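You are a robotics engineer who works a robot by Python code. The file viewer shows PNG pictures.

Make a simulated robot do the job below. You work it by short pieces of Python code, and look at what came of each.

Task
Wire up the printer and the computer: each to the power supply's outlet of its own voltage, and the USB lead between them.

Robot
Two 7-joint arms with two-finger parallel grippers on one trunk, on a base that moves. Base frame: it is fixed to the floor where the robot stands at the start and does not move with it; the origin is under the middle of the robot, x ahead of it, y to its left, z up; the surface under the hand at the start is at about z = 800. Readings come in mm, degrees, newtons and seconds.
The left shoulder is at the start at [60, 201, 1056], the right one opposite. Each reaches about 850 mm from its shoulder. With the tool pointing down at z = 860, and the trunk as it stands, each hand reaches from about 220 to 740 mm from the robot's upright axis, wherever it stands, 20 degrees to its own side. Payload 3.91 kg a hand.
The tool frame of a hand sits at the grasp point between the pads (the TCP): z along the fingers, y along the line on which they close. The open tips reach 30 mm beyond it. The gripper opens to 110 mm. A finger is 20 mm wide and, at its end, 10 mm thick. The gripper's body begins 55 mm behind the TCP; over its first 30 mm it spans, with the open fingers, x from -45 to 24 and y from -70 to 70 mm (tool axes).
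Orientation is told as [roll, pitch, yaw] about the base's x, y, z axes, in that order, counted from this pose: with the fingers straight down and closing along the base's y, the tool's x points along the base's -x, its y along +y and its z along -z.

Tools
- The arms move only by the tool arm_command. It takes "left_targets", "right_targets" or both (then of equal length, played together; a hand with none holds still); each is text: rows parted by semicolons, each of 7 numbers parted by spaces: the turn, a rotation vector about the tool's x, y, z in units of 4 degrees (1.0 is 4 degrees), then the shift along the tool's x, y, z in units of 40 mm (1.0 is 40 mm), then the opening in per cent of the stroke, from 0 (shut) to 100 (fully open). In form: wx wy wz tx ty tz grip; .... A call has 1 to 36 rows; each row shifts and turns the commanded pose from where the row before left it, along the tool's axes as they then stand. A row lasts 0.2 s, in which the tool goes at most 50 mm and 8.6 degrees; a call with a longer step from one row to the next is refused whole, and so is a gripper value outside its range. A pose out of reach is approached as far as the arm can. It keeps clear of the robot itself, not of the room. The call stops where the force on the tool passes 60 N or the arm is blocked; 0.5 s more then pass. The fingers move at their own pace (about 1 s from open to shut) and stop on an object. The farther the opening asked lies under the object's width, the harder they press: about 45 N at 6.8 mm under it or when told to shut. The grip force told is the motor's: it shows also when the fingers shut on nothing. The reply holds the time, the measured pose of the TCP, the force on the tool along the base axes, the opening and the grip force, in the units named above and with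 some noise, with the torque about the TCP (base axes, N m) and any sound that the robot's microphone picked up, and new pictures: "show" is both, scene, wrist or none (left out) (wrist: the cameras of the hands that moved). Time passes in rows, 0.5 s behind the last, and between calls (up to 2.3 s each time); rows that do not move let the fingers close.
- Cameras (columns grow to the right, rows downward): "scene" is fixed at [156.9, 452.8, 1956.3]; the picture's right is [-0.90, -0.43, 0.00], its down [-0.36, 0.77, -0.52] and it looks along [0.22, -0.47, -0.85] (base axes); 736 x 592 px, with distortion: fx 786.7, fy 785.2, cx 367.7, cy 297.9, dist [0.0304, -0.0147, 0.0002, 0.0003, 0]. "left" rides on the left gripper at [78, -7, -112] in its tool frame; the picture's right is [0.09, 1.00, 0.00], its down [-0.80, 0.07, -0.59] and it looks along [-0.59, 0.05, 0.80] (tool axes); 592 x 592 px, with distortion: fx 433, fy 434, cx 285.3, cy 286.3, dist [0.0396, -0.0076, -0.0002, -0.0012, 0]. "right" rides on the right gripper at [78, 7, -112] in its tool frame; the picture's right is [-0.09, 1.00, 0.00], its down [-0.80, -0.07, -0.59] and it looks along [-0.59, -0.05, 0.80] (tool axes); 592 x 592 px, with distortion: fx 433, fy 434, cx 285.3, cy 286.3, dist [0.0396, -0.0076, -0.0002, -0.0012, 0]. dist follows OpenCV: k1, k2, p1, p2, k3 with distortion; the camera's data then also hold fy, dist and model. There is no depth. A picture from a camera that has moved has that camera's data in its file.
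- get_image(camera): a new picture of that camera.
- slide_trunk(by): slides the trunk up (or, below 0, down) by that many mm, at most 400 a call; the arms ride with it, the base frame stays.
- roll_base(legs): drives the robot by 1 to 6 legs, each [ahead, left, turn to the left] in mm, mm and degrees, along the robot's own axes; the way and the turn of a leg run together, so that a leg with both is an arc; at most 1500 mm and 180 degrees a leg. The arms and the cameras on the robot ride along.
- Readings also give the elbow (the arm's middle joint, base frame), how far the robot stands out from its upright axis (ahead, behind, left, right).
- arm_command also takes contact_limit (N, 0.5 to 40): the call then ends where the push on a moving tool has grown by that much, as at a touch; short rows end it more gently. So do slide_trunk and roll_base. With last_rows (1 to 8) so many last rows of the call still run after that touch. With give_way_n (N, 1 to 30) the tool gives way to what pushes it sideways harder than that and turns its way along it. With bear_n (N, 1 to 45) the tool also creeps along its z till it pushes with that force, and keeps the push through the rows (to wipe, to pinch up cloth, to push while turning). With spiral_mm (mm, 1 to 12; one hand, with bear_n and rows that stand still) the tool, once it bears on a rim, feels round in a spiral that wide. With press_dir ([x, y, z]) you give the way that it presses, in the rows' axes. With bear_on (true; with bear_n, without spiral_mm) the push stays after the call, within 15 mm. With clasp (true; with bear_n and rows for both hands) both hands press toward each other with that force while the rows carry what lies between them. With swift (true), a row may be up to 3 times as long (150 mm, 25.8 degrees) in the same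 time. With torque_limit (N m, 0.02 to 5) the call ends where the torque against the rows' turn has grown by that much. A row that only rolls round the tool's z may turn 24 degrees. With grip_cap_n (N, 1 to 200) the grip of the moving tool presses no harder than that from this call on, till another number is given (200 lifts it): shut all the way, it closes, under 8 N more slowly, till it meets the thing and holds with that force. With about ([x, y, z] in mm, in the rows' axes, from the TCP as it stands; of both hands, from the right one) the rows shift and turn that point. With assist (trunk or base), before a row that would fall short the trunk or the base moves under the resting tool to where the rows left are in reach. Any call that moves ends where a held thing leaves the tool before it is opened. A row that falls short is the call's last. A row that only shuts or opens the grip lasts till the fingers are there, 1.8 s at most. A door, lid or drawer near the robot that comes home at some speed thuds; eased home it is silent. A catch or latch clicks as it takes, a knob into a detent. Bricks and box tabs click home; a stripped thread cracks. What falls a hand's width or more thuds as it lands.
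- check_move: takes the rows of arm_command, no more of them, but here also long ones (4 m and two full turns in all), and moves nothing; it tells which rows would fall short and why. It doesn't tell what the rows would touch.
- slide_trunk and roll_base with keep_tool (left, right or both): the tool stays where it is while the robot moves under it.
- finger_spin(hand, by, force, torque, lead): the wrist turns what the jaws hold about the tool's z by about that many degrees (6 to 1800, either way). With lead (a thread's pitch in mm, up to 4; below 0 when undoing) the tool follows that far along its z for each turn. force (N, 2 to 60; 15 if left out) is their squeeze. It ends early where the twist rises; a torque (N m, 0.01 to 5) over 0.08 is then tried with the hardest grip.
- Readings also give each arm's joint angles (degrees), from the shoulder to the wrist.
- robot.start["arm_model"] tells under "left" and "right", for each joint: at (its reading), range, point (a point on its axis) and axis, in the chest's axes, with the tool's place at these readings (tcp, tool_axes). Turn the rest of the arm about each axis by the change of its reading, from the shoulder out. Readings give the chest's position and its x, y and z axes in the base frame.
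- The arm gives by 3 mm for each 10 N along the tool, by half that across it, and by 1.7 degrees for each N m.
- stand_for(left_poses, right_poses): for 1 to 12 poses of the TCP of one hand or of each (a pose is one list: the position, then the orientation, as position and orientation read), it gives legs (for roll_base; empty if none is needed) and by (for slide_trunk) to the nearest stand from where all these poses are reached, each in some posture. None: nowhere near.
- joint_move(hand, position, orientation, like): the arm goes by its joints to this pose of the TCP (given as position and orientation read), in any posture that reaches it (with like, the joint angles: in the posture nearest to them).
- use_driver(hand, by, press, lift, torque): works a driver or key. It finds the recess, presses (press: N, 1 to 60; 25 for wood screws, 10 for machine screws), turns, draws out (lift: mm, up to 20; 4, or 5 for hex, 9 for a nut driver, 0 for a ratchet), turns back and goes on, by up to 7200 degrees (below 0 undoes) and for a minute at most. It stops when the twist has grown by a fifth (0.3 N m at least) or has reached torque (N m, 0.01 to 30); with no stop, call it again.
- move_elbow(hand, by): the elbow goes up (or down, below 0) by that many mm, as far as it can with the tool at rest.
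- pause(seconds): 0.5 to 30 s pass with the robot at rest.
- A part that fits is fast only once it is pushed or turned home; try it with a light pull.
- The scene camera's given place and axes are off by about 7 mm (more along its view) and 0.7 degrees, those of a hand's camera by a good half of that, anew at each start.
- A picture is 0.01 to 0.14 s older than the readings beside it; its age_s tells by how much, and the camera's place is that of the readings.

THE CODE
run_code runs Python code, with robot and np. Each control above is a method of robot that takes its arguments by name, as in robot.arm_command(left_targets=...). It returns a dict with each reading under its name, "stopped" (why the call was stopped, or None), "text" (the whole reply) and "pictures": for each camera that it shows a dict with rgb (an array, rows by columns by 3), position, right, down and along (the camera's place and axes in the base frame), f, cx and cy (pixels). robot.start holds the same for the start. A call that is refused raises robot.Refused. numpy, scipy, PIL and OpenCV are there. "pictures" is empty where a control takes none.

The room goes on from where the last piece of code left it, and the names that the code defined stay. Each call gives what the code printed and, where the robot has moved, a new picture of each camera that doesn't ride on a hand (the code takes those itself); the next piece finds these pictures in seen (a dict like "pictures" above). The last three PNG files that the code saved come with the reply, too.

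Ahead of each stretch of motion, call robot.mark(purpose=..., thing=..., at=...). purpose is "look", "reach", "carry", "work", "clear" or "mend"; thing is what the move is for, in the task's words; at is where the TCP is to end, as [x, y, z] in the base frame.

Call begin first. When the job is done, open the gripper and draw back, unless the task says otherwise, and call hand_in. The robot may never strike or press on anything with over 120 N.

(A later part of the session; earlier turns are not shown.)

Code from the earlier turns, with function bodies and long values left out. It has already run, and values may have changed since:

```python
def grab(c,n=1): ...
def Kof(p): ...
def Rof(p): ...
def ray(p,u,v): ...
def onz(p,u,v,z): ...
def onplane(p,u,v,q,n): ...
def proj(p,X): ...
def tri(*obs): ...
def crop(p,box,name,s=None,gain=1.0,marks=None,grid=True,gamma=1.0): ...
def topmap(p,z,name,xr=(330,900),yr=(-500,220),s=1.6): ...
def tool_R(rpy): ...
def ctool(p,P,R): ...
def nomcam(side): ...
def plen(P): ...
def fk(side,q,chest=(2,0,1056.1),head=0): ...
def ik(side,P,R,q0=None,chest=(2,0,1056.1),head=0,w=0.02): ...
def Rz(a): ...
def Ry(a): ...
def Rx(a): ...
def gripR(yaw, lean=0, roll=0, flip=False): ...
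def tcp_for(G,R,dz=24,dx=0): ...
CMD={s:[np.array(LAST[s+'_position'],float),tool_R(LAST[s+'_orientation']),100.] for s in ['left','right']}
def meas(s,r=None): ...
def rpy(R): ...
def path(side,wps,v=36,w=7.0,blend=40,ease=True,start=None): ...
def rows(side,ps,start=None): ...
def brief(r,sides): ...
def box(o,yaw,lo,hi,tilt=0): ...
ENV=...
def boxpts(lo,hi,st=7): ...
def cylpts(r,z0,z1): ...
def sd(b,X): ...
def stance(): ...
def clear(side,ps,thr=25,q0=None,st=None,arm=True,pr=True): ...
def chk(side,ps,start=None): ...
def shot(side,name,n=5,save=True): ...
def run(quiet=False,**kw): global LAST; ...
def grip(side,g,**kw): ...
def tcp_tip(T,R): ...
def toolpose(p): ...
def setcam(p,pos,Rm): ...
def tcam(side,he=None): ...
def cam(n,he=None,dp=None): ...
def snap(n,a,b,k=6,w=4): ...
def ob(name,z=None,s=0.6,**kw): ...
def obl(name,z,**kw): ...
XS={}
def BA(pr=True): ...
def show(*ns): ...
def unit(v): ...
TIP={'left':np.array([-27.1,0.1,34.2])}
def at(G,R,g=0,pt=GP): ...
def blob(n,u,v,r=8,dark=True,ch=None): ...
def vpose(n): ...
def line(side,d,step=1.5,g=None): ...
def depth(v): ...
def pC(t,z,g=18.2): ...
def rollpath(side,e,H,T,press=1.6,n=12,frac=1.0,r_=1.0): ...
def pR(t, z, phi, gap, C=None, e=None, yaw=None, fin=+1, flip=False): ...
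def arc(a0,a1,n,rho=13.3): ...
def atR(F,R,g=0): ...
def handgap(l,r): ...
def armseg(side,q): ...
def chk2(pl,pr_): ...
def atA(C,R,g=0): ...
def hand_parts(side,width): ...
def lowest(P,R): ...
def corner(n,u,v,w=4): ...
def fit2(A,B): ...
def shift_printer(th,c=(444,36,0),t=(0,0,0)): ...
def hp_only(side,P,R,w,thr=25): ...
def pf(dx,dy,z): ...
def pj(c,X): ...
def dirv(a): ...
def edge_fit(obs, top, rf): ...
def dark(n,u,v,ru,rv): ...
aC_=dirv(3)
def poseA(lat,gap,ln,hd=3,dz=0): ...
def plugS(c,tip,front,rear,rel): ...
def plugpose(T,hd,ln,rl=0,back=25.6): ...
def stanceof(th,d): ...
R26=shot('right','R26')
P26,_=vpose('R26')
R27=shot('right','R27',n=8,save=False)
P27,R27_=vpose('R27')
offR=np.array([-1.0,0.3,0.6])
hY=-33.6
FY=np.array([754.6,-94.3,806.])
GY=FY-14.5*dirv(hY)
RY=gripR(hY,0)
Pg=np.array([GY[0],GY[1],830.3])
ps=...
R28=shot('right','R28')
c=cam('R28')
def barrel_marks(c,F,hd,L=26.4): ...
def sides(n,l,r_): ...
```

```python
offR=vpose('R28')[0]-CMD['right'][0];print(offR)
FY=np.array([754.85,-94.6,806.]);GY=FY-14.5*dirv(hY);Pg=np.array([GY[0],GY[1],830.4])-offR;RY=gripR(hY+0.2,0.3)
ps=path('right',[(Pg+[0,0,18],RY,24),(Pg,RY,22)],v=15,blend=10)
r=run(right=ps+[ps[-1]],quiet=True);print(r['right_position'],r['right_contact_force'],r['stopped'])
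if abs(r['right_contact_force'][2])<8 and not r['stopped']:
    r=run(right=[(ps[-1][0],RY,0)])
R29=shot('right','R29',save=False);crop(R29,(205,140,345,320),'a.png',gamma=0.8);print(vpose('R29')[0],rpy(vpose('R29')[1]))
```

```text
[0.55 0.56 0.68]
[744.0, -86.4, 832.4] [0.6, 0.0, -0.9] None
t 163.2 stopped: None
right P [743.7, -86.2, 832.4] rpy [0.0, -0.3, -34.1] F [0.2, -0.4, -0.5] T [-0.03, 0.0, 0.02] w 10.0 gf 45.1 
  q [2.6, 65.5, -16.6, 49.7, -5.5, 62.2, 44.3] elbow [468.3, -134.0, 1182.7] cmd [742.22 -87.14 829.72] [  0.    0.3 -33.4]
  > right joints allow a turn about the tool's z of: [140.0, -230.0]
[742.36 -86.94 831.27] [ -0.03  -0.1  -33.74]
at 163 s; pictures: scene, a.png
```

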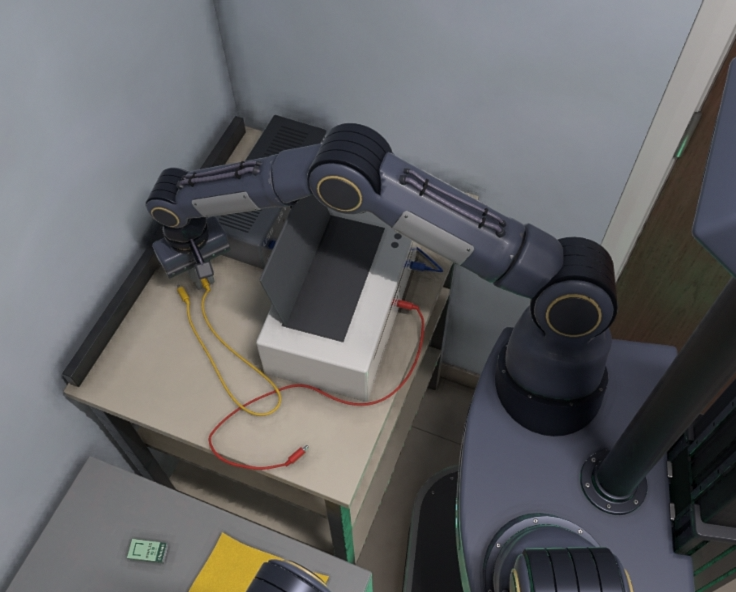

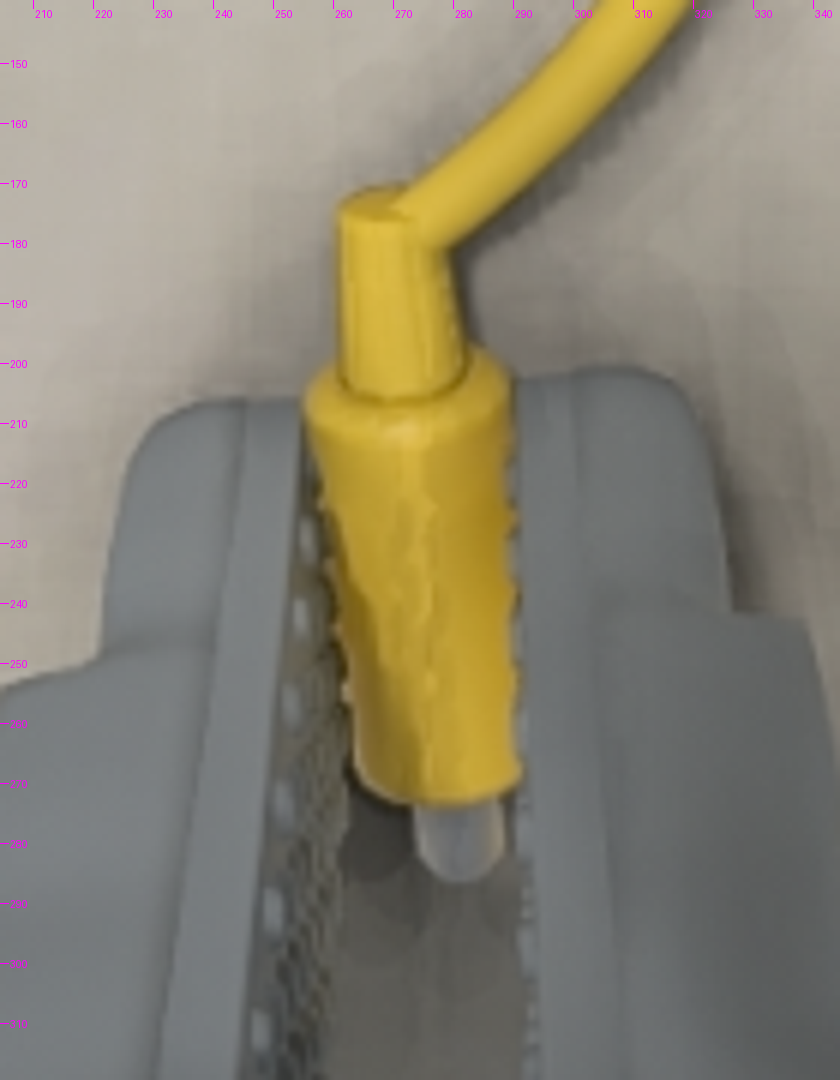

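```python
c=cam('R29');P,R=vpose('R29')
tipc=onz(c,281,279.2,805.85);ft=onz(c,277.7,273.2,811.7);rt=onz(c,272.3,208.5,811.7)
print([ (R.T@(X-P)).round(1) for X in (tipc,ft,rt)])
TIP['right']=R.T@(tipc+2.75*dirv(hY)-P);AXT=R.T@dirv(hY);print(TIP['right'],AXT)
def poseB(S,gap,hd,ln,rl,lat=0,dz=0,up=0,g=0):
    R=gripR(hd,ln,rl);T=S-gap*dirv(hd)+lat*dirv(hd+90)+[0,0,dz]-up*R[:,2];return (T-R@TIP['right'],R,g)
offR=np.array([0.6,0.6,0.8])
P0,R0c,_=CMD['right']
S19=np.array([665.3,-242.1,840.3])
wp=[(P0+[-2,3,55],R0c,0),(np.array([720,-130,945.]),gripR(-22,0,0),0),(np.array([675,-240,952.]),gripR(-3,0,10),0),poseB(S19,6,3,0.3,15,up=72),poseB(S19,6,3,0.3,15,up=40),poseB(S19,5.5,3,0.3,15)]
wp=wp[:3]+[(p-offR,r_,g) for p,r_,g in wp[3:]]
ps=path('right',wp,v=22,blend=22);dense=path('right',wp,v=22,blend=22)
clear('right',[(p,r_,10.6) for p,r_,g in ps]);chk('right',ps)
def plugclear(ps,thr=15):
    res={}
    pts=np.array([TIP['right']-AXT*d for d in np.arange(0,48,2.)]);rad=np.where(np.arange(0,48,2.)<10.6,2.75,np.where(np.arange(0,48,2.)<37,5.85,3.5))
    for i,(P,R,g) in enumerate(ps):
        X=pts@R.T+P
        for n,b in ENV.items():
            d=(sd(b,X)-rad).min()
            if d<thr and n!='table' and d<res.get(n,(99,))[0]: res[n]=(round(float(d),1),i)
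    print('plug',res)
plugclear(ps);print(np.array([p for p,_,_ in ps]).round())
```

```text
[array([-21.4,  -0.4,  25.5]), array([-14.4,  -0.9,  19.6]), array([11.6,  0.1, 19.6])]
[-24.13  -0.37  25.47] [-1.  0.  0.]
19 rows; clear: {('fing', 'table'): (9.6, 0), ('body', 'comp'): (15.6, 0), ('cam', 'support'): (23.8, 10), ('body', 'support'): (12.1, 15), ('fing', 'printer'): (23.5, 16), ('fing', 'comp'): (19.4, 18), ('body', 'printer'): (9.4, 18)} 
  q_end [ 29.  41.  -4.  79.  -0.  54. -18.] ikerr 0.0
check: every row is in reach
plug {'printer': (10.1, 15), 'comp': (3.7, 18)}
[[ 742.  -87.  840.]
 [ 741.  -85.  861.]
 [ 740.  -85.  881.]
 [ 736.  -94.  898.]
 [ 730. -107.  915.]
 [ 725. -119.  931.]
 [ 719. -133.  944.]
 [ 711. -151.  946.]
 [ 703. -171.  948.]
 [ 695. -190.  949.]
 [ 688. -209.  950.]
 [ 680. -229.  951.]
 [ 668. -245.  949.]
 [ 653. -257.  942.]
 [ 639. -267.  932.]
 [ 636. -264.  914.]
 [ 636. -258.  894.]
 [ 636. -253.  874.]
 [ 636. -251.  864.]]
at 163 s; pictures: scene
```

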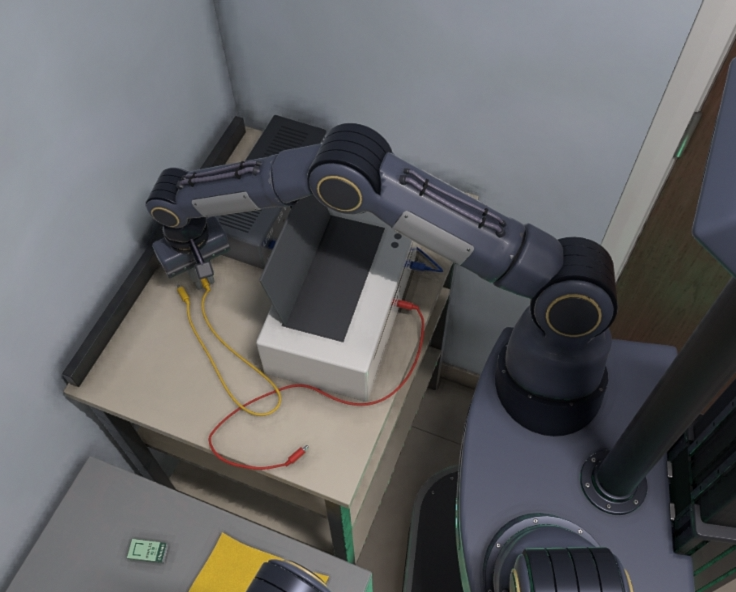

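```python
wpa=wp[:3]+[(lambda t:(t[0]-offR,t[1],0))(poseB(S19,7,3,0.3,15,up=70)),(lambda t:(t[0]-offR,t[1],0))(poseB(S19,6.5,3,0.3,15,up=52))]
ps=path('right',wpa,v=26,blend=24);clear('right',[(p,r_,10.6) for p,r_,g in ps]);plugclear(ps)
robot.mark(purpose='carry',thing='yellow power lead: plug to the computer 19 V socket',at=wp[-1][0].tolist())
r=run(right=ps)
R30=shot('right','R30');P,R=vpose('R30');print(P-CMD['right'][0],rpy(R),'tip',P+R@TIP['right'])
```

```text
14 rows; clear: {('fing', 'table'): (12.6, 0), ('body', 'comp'): (18.6, 0), ('cam', 'support'): (23.1, 9), ('fing', 'printer'): (23.0, 13), ('body', 'support'): (11.6, 13), ('fing', 'comp'): (21.8, 13)} 
  q_end [ 28.  36.  -4.  77.  -0.  61. -18.] ikerr 0.0
plug {'printer': (9.6, 13), 'comp': (11.9, 13)}
t 166.4 stopped: None
right P [633.7, -262.9, 915.3] rpy [15.0, -0.3, 2.7] F [-0.1, -0.8, -0.5] T [0.01, -0.02, -0.02] w 10.0 gf 45.4 
  q [27.9, 35.1, -4.3, 78.7, -0.2, 59.9, -17.5] elbow [375.3, -292.2, 1284.5] cmd [ 635.55 -263.98  914.54] [15.    0.29  3.08]
  > right joints allow a turn about the tool's z of: [220.0, -180.0]
[-1.08  0.92  0.6 ] [14.96 -0.16  2.9 ] tip [ 658.32 -255.63  890.51]
at 166 s; pictures: scene, R30.png
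```

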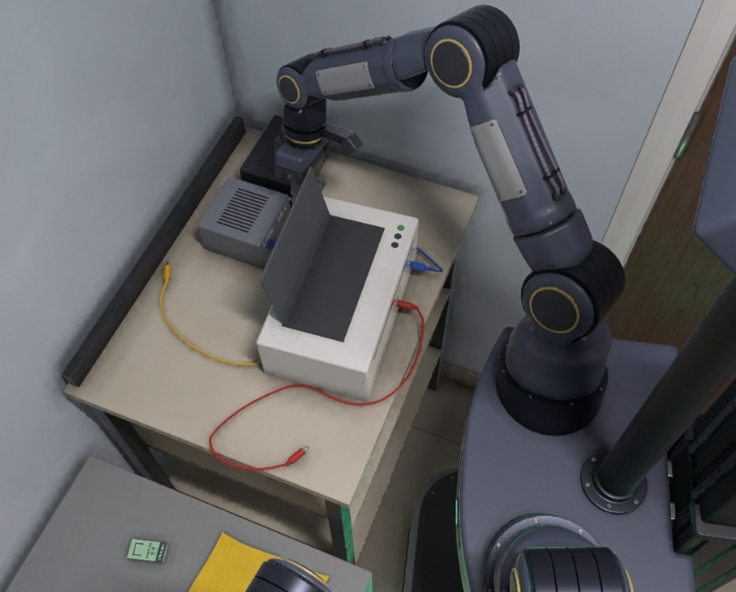

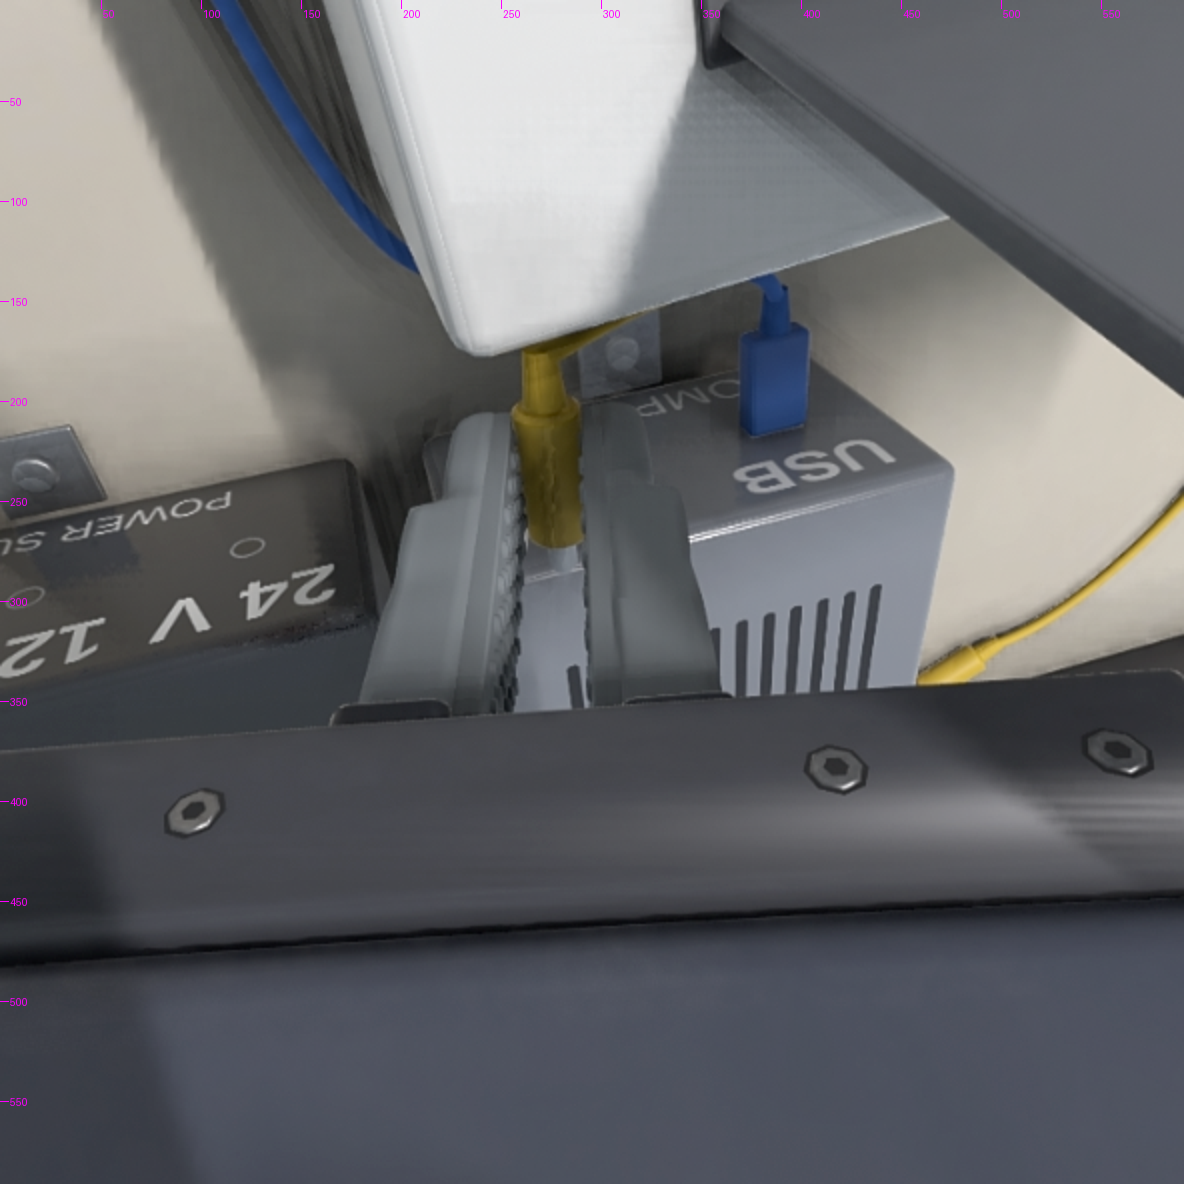

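```python
offR=np.array([-0.8,0.9,0.7])
T=poseB(S19,5.5,3.1,0.6,15);ps=path('right',[(T[0]-offR,T[1],0)],v=8,blend=6)
r=run(right=ps+[ps[-1]],contact_limit=6)
R31=shot('right','R31');P,R=vpose('R31');print(P-CMD['right'][0],rpy(R),'tip',P+R@TIP['right'])
c=cam('R31');crop(R31,(235,230,325,340),'a.png',gamma=0.7,marks=[pj(c,S19)])
```

```text
t 169.0 stopped: None
right P [637.3, -250.7, 866.7] rpy [15.0, -0.3, 2.7] F [0.0, -0.1, 0.3] T [0.0, 0.0, 0.02] w 10.0 gf 44.9 
  q [28.3, 40.4, -4.2, 79.9, 0.1, 53.4, -17.7] elbow [395.2, -288.7, 1262.1] cmd [ 637.12 -250.88  864.54] [15.    0.58  3.26]
  > right joints allow a turn about the tool's z of: [220.0, -190.0]
[-0.42  0.05  0.94] [14.94 -0.04  2.94] tip [ 660.5  -243.39  840.79]
at 169 s; pictures: scene, R31.png, a.png
```

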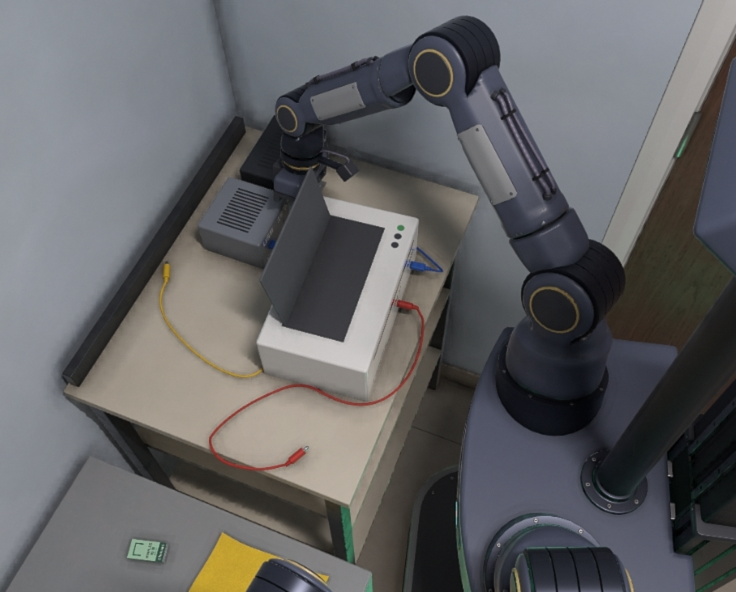

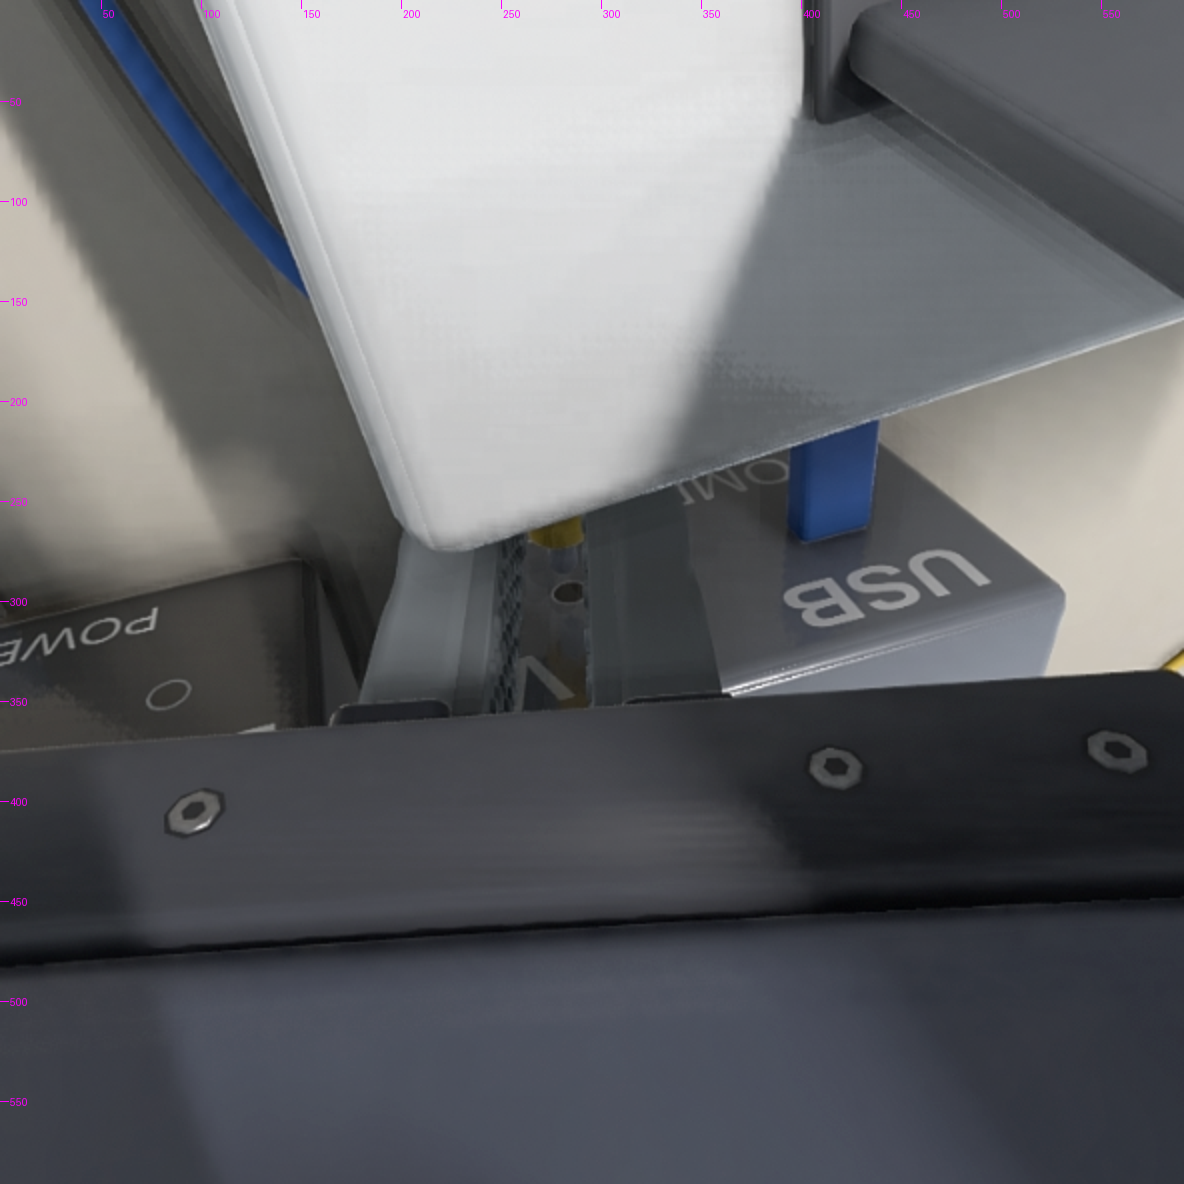

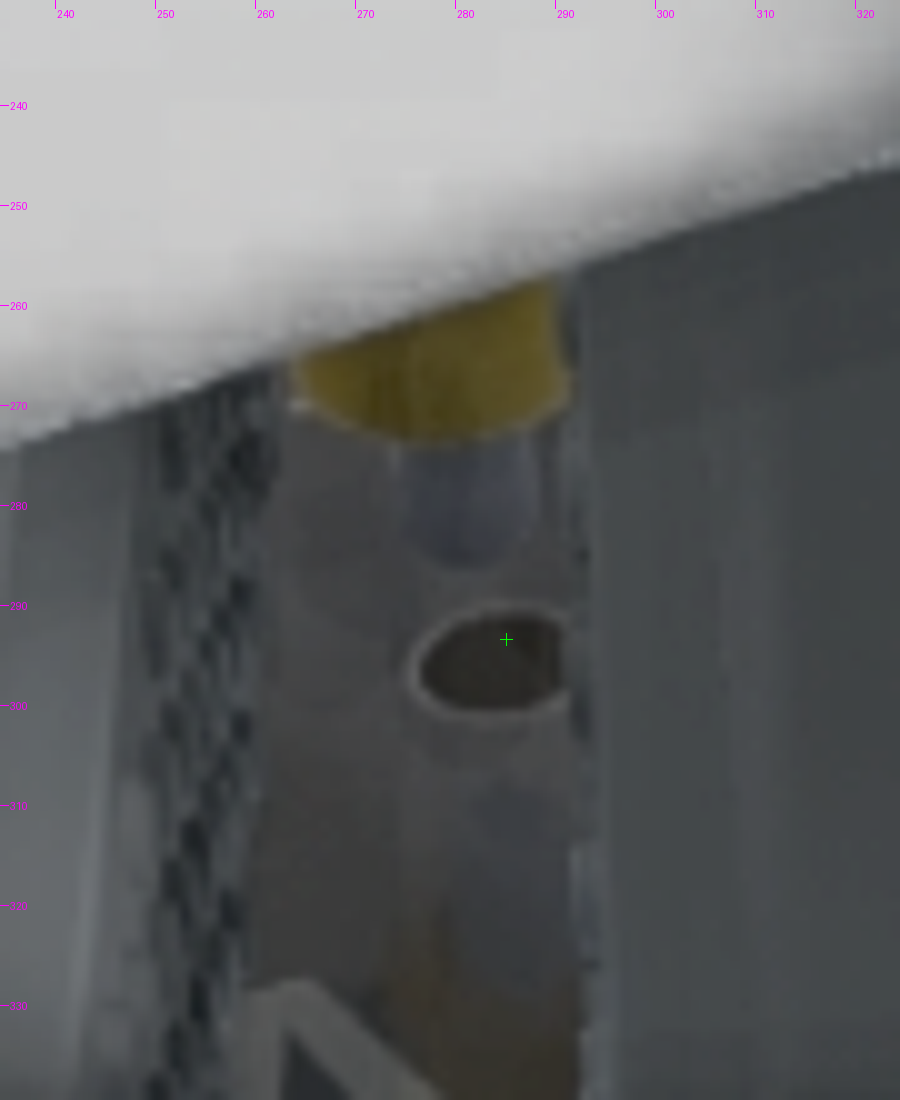

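```python
print(onz(c,284.6,295.6,840.3),onplane(c,284.6,295.6,S19,aC_))
P0,R0c,_=CMD['right'];corr=0.7*dirv(93)+[0,0,-0.6]
P1=P0+corr+2.2*aC_
ps=[(P0+corr*0.7+1.0*aC_,R0c,0),(P1,R0c,0)]+[(P1+aC_*d,R0c,0) for d in np.arange(1.2,23,1.2)]
robot.mark(purpose='work',thing='yellow power lead: press the plug home in the computer',at=(P0+16*aC_).tolist())
r=run(right=ps,contact_limit=18)
R32=shot('right','R32',save=False);P,R=vpose('R32');print('tip',P+R@TIP['right'],rpy(R));crop(R32,(205,210,345,360),'a.png',gamma=0.7)
```

```text
[ 666.32 -242.36  840.3 ] [ 665.33 -242.67  841.57]
t 173.9 stopped: stopped in row 21 (right hand): the force on the tool changed by as much as was asked; the commanded pose now lies on the row's line, as far along as the tool got
right P [653.5, -248.6, 866.6] rpy [14.6, 0.9, 3.0] F [-4.7, -1.0, 2.9] T [0.01, 0.08, -0.01] w 10.0 gf 45.2 
  q [27.4, 43.3, -4.5, 74.2, -0.3, 57.3, -16.7] elbow [410.8, -286.8, 1250.5] cmd [ 653.54 -249.32  863.94] [15.    0.58  3.26]
  > right joints allow a turn about the tool's z of: [220.0, -180.0]
  > heard: snap
  > stopped in row 21 (right hand): the force on the tool changed by as much as was asked; the commanded pose now lies on the row's line, as far along as the tool got
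tip [ 676.23 -241.81  840.35] [14.72  0.76  3.18]
at 174 s; pictures: scene, a.png
```

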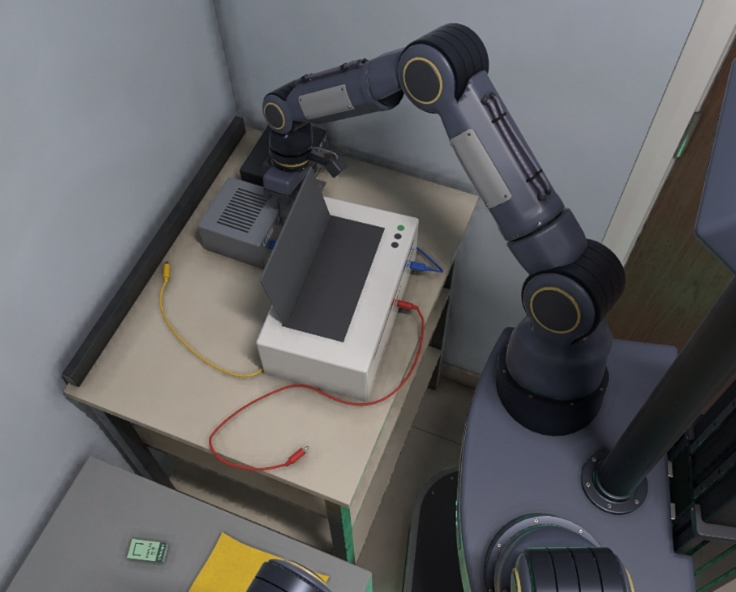

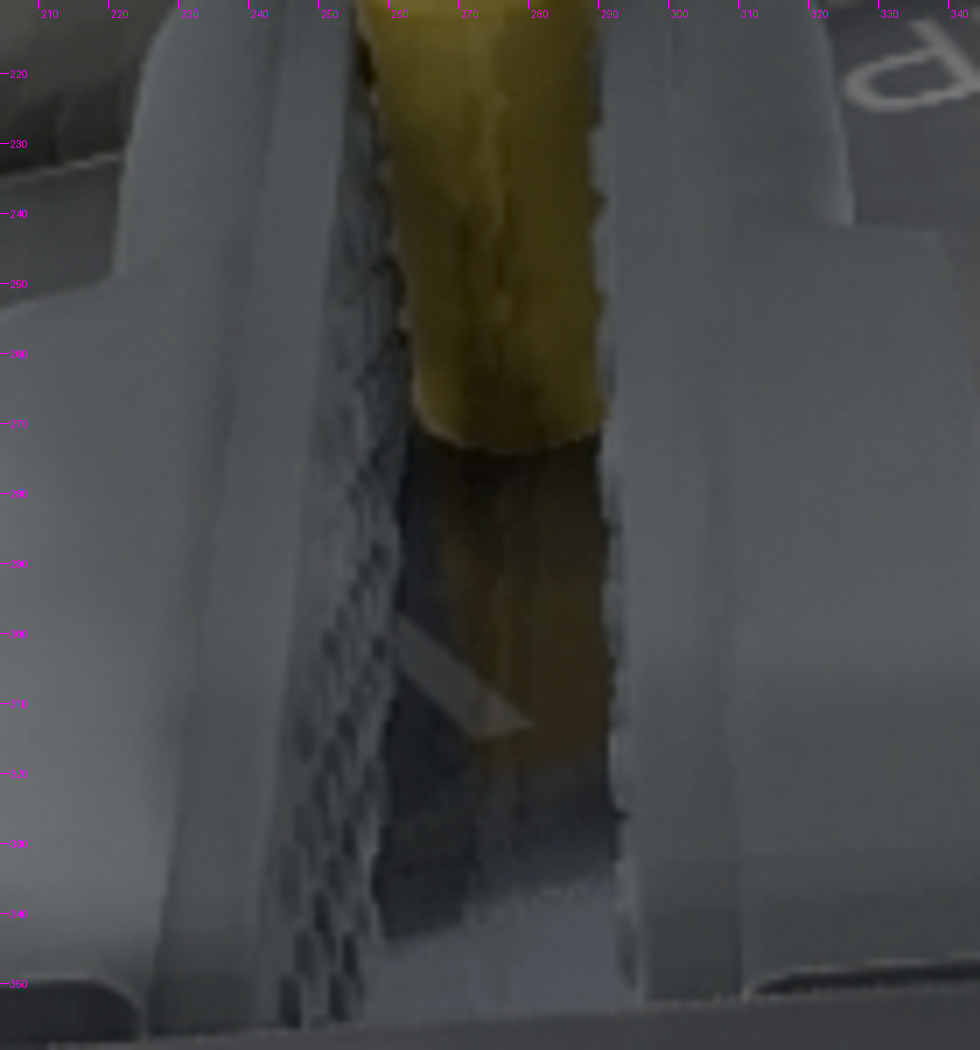

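```python
ps=line('right',-aC_*2.7,0.55);ps+=[ps[-1]]*3
robot.mark(purpose='work',thing='yellow power lead: light pull on the plug in the computer',at=ps[-1][0].tolist())
r=run(right=ps,contact_limit=8)
R33=shot('right','R33',save=False);P,R=vpose('R33');print('tip',P+R@TIP['right'],rpy(R))
S31=shot('scene','S31',n=10,save=False);crop(S31,(275,430,325,480),'a.png');topmap(cam('S31'),803,'b.png')
crop(R30,(0,220,190,345),'c.png',gamma=0.7)
```

```text
t 175.6 stopped: None
right P [653.0, -248.6, 866.3] rpy [15.0, 0.0, 2.6] F [1.2, -2.3, -0.9] T [-0.08, 0.0, -0.01] w 10.0 gf 45.0 
  q [27.8, 42.7, -4.3, 75.4, 0.1, 55.9, -16.9] elbow [405.0, -286.5, 1251.2] cmd [ 650.84 -249.46  863.94] [15.    0.58  3.26]
  > right joints allow a turn about the tool's z of: [220.0, -180.0]
tip [ 675.2  -241.04  840.21] [14.98  0.2   2.88]
at 176 s; pictures: scene, a.png, b.png, c.png
```

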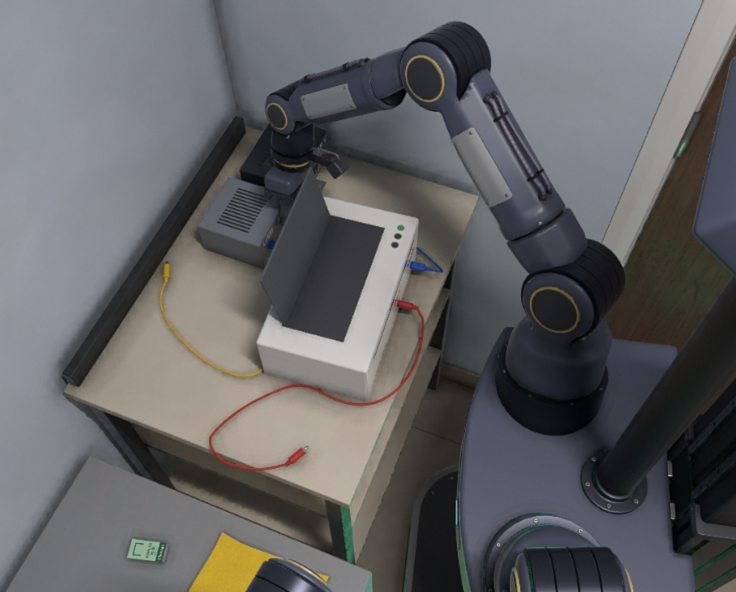

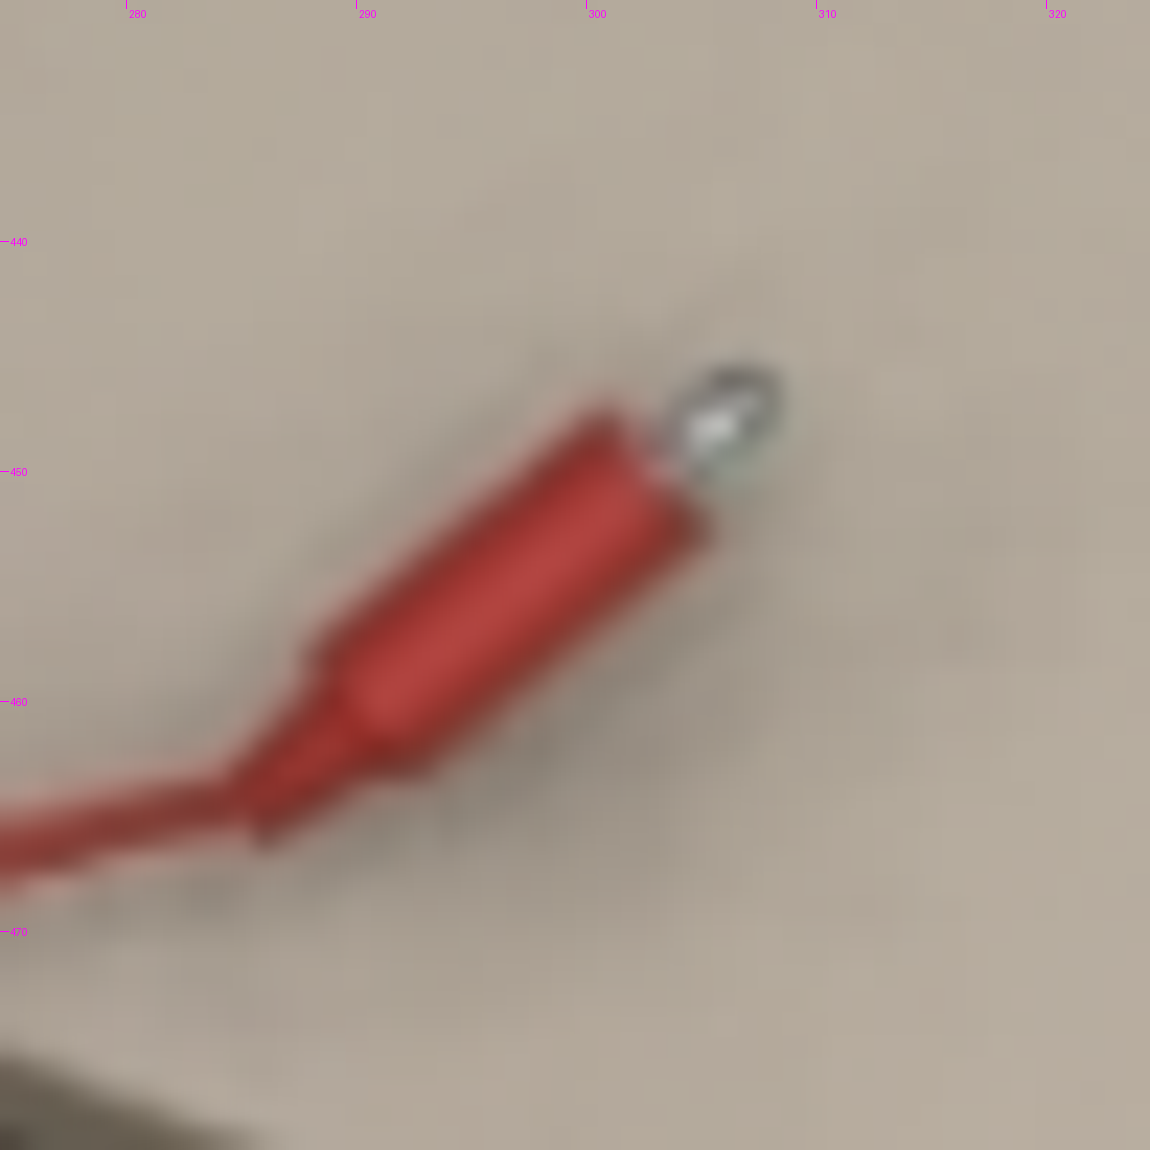

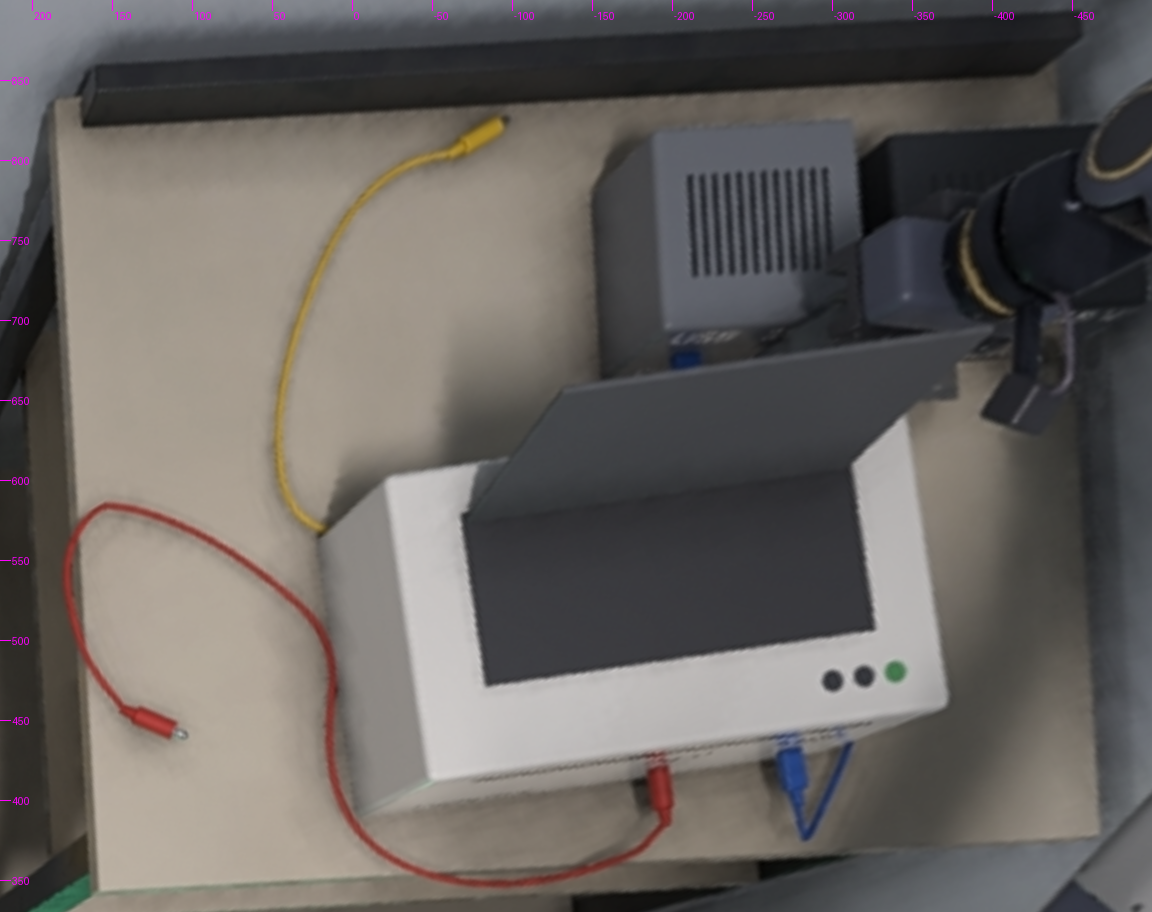

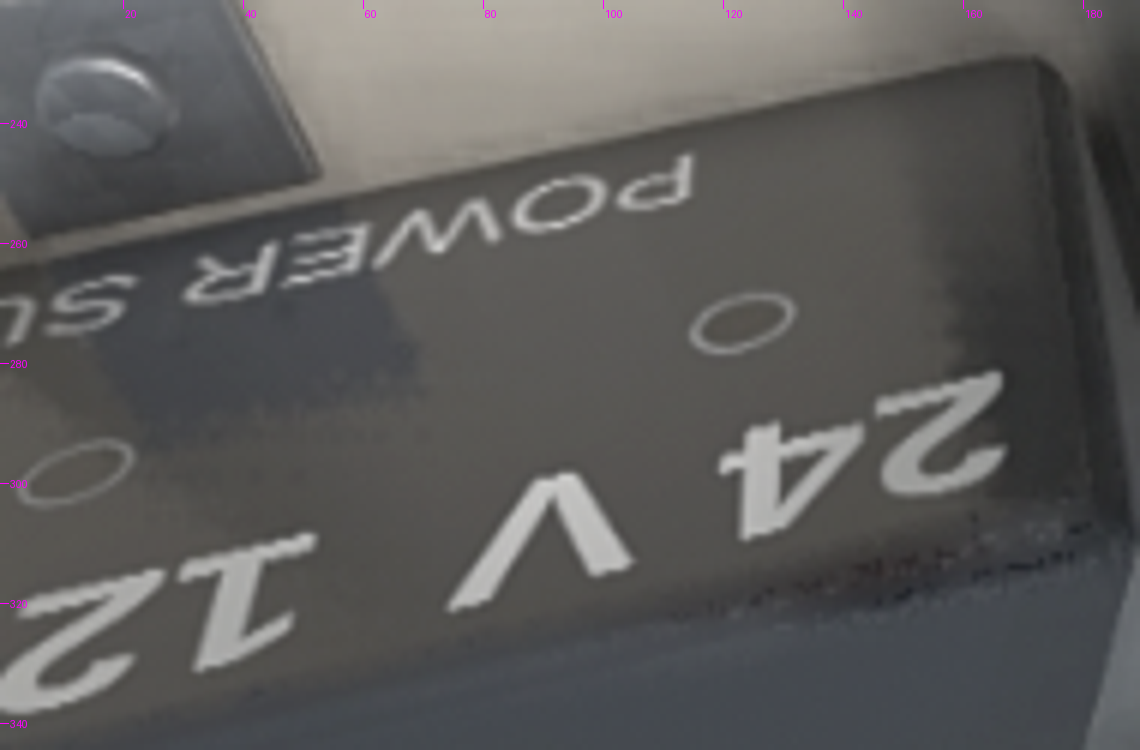

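```python
ps=line('right',-aC_*1.3,0.45);ps+=[ps[-1]]*3
r=run(right=ps,contact_limit=5)
R34=shot('right','R34',save=False)
for n in ['R32','R33','R34']: print(n,corner(n,280,313,3),corner(n,273,315,3))
crop(R34,(205,210,345,360),'a.png',gamma=0.7)
c=cam('S31');RBp,hB=plugS(c,(307.9,446.2),(303,450.2),(289.9,460.6),(285.2,464.6))
for n,uv in [('R30',(123.2,273.3)),('R31',(83.8,347.3))]: print(n,onz(cam(n),*uv,840.3))
print('12V',onz(cam('R30'),12,298.3,840.3))
SP24=np.array([669.5,-319,840.3])
for ln,rl in [(0,0),(0,8),(0,15),(-5,10),(-10,15)]:
    P,R,_=poseB(SP24,6,3.3,ln,rl);print(ln,rl,hp_only('right',P,R,11.7))
```

```text
t 177.0 stopped: None
right P [653.1, -248.5, 865.0] rpy [15.0, -0.1, 2.6] F [3.1, -0.8, -1.7] T [-0.03, -0.04, -0.02] w 10.0 gf 45.4 
  q [27.8, 42.6, -4.2, 75.7, 0.2, 55.6, -17.0] elbow [404.8, -285.1, 1252.2] cmd [ 649.54 -249.53  863.94] [15.    0.58  3.26]
  > right joints allow a turn about the tool's z of: [220.0, -180.0]
R32 [280.55 312.98] [272.84 315.17]
R33 [280.76 314.12] [273.06 316.43]
R34 [281.06 314.24] [272.77 316.5 ]
[[439.0, 104.3, 806.0], [442.8, 113.2, 806.0], [453.2, 136.2, 806.0], [456.7, 144.8, 806.0]] head -113.6 len 44.2 25.3
R30 [ 671.02 -319.35  840.3 ]
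R31 [ 671.19 -319.2   840.3 ]
12V [ 673.69 -367.21  840.3 ]
0 0 {('fing', 'psu'): 18.5, ('body', 'printer'): 11.6}
0 8 {('fing', 'psu'): 18.5, ('body', 'printer'): 17.9}
0 15 {('fing', 'psu'): 18.5}
-5 10 {('fing', 'psu'): 19.1, ('body', 'printer'): 14.0}
-10 15 {('fing', 'psu'): 18.5, ('body', 'printer'): 16.3}
at 177 s; pictures: scene, a.png
```

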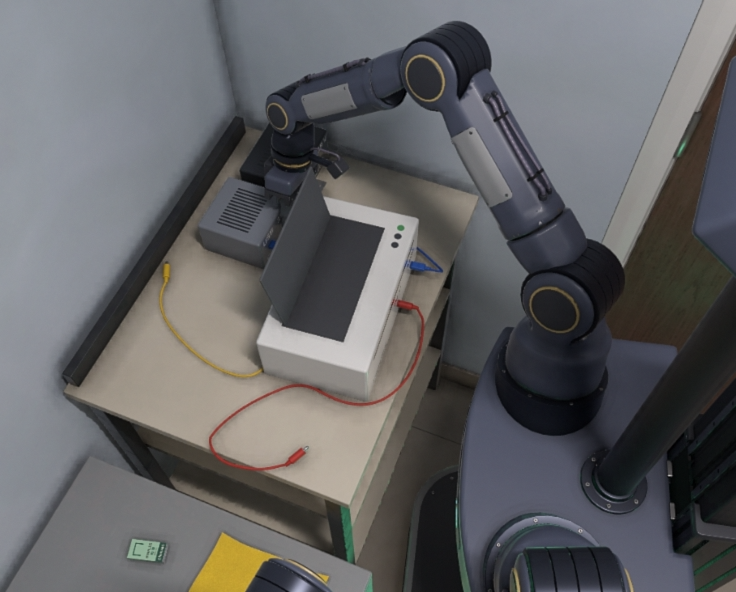

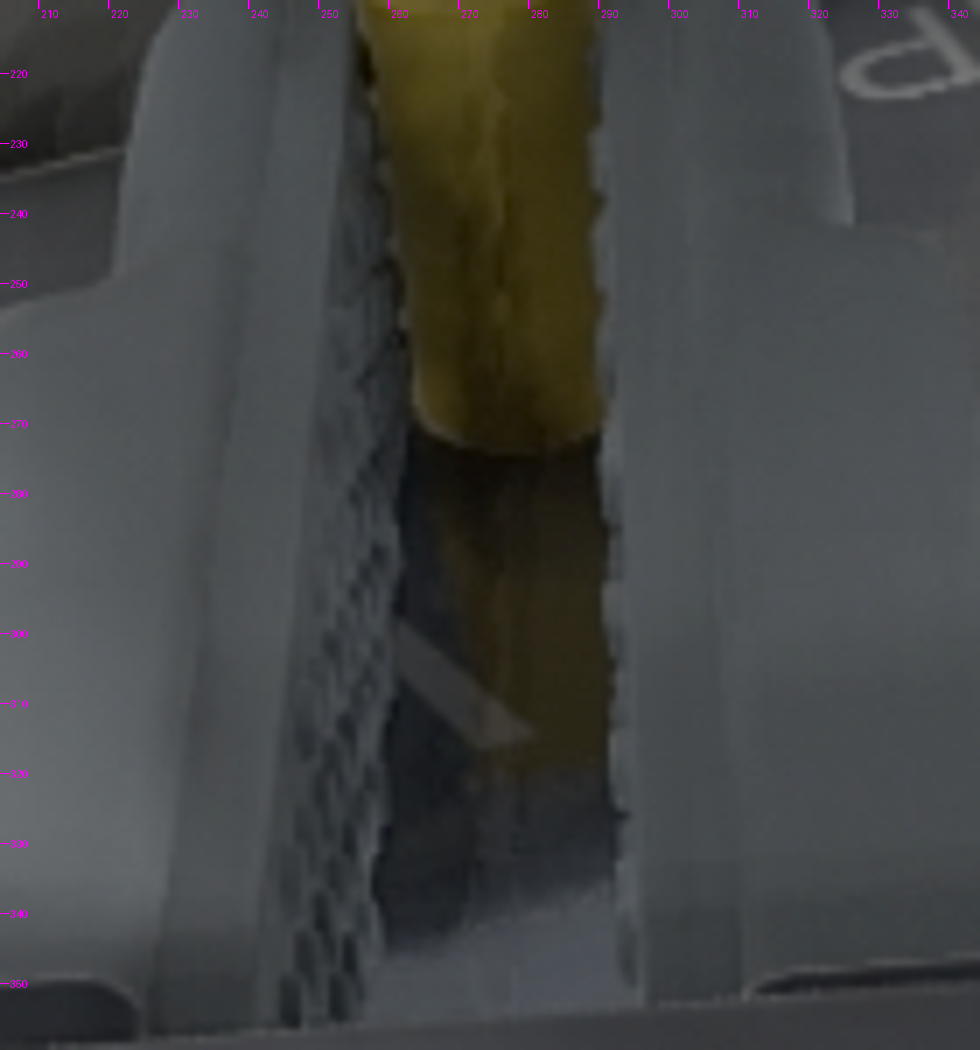

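```python
SP24=np.array([671.1,-319.3,840.3]);SP19=np.array([676.3,-415.2,840.3])
P0,R0c,_=CMD['right'];Pa=P0+1.4*aC_
FB=np.array([442.7,113.0,806]);hB=-113.8;GB=FB-14.5*dirv(hB);RBg=gripR(hB,0)
Pg=np.array([GB[0],GB[1],830.3])
wp=[(Pa-60*R0c[:,2],R0c,24),(np.array([622,-310,975.]),gripR(0,0,8),26),(np.array([515,-310,990.]),gripR(-20,0,0),27),(np.array([462,-215,990.]),gripR(-50),27),(np.array([445,10,985.]),gripR(-95),27),(np.array([446,105,945.]),RBg,27),(Pg+[0,0,50],RBg,27)]
ps=path('right',wp,start=(Pa,R0c,24),v=36,w=8,blend=36);full=[(Pa,R0c,0),(Pa,R0c,24)]+ps
clear('right',full);chk('right',full);print(len(full))
```

```text
25 rows; clear: {('fing', 'comp'): (3.8, 0), ('fing', 'psu'): (10.7, 2), ('body', 'printer'): (24.8, 0), ('cam', 'support'): (22.7, 1), ('body', 'support'): (18.1, 4)} 
  q_end [-36.  49. -11. 101. -14.  42. 170.] ikerr 0.0
check: every row is in reach
25
at 177 s; pictures: scene
```

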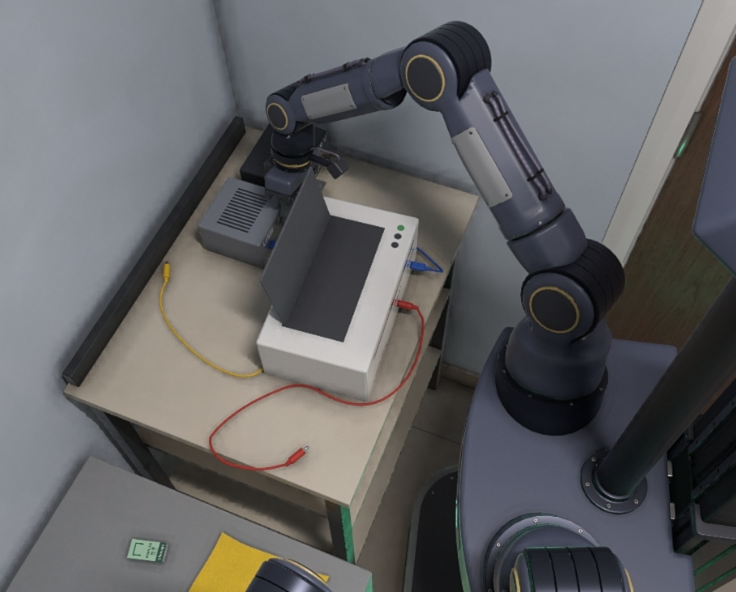

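```python
chk('right',full+[(Pg+[0,0,25],RBg,24),(Pg,RBg,24)])
p1=path('right',wp[:1],start=(Pa,R0c,24),v=28,blend=14)
robot.mark(purpose='clear',thing='yellow power lead (plug seated in the computer)',at=p1[-1][0].tolist())
r=run(right=[(Pa,R0c,0),(Pa,R0c,24)]+p1)
R35=shot('right','R35')
p2=path('right',wp[1:],v=36,w=8,blend=36);clear('right',p2)
robot.mark(purpose='reach',thing='red power lead: plug for the power supply',at=Pg.tolist())
r=run(right=p2)
R36=shot('right','R36');P,R=vpose('R36');print(P-CMD['right'][0],rpy(R))
c=cam('R36');crop(R36,(215,95,345,255),'a.png',marks=barrel_marks(c,FB,hB))
```

```text
check: every row is in reach
t 178.9 stopped: None
right P [652.7, -262.4, 922.7] rpy [15.0, -0.1, 2.6] F [0.6, 0.0, -0.7] T [-0.01, 0.02, -0.02] w 26.7 gf 0.1 
  q [27.3, 37.2, -4.4, 73.1, -0.1, 63.6, -16.7] elbow [383.0, -288.6, 1275.2] cmd [ 652.41 -264.93  921.89] [15.    0.58  3.26]
  > right joints allow a turn about the tool's z of: [220.0, -180.0]
21 rows; clear: {('body', 'support'): (15.7, 1)} 
  q_end [-36.  49. -11. 101. -14.  42. 170.] ikerr 0.0
t 183.6 stopped: None
right P [451.6, 130.0, 879.1] rpy [0.6, 0.0, -114.4] F [0.7, -0.8, -0.5] T [-0.03, 0.05, 0.01] w 29.4 gf 0.1 
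  q [-42.7, 50.5, -20.0, 99.8, -4.3, 41.1, 163.3] elbow [310.7, -26.1, 1321.3] cmd [448.55 126.27 880.3 ] [   0.     0.  -113.8]
  > right joints allow a turn about the tool's z of: [60.0, -360.0]
[ 1.39  2.22 -1.  ] [   0.34   -0.01 -114.11]
at 184 s; pictures: scene, R35.png, R36.png, a.png
```

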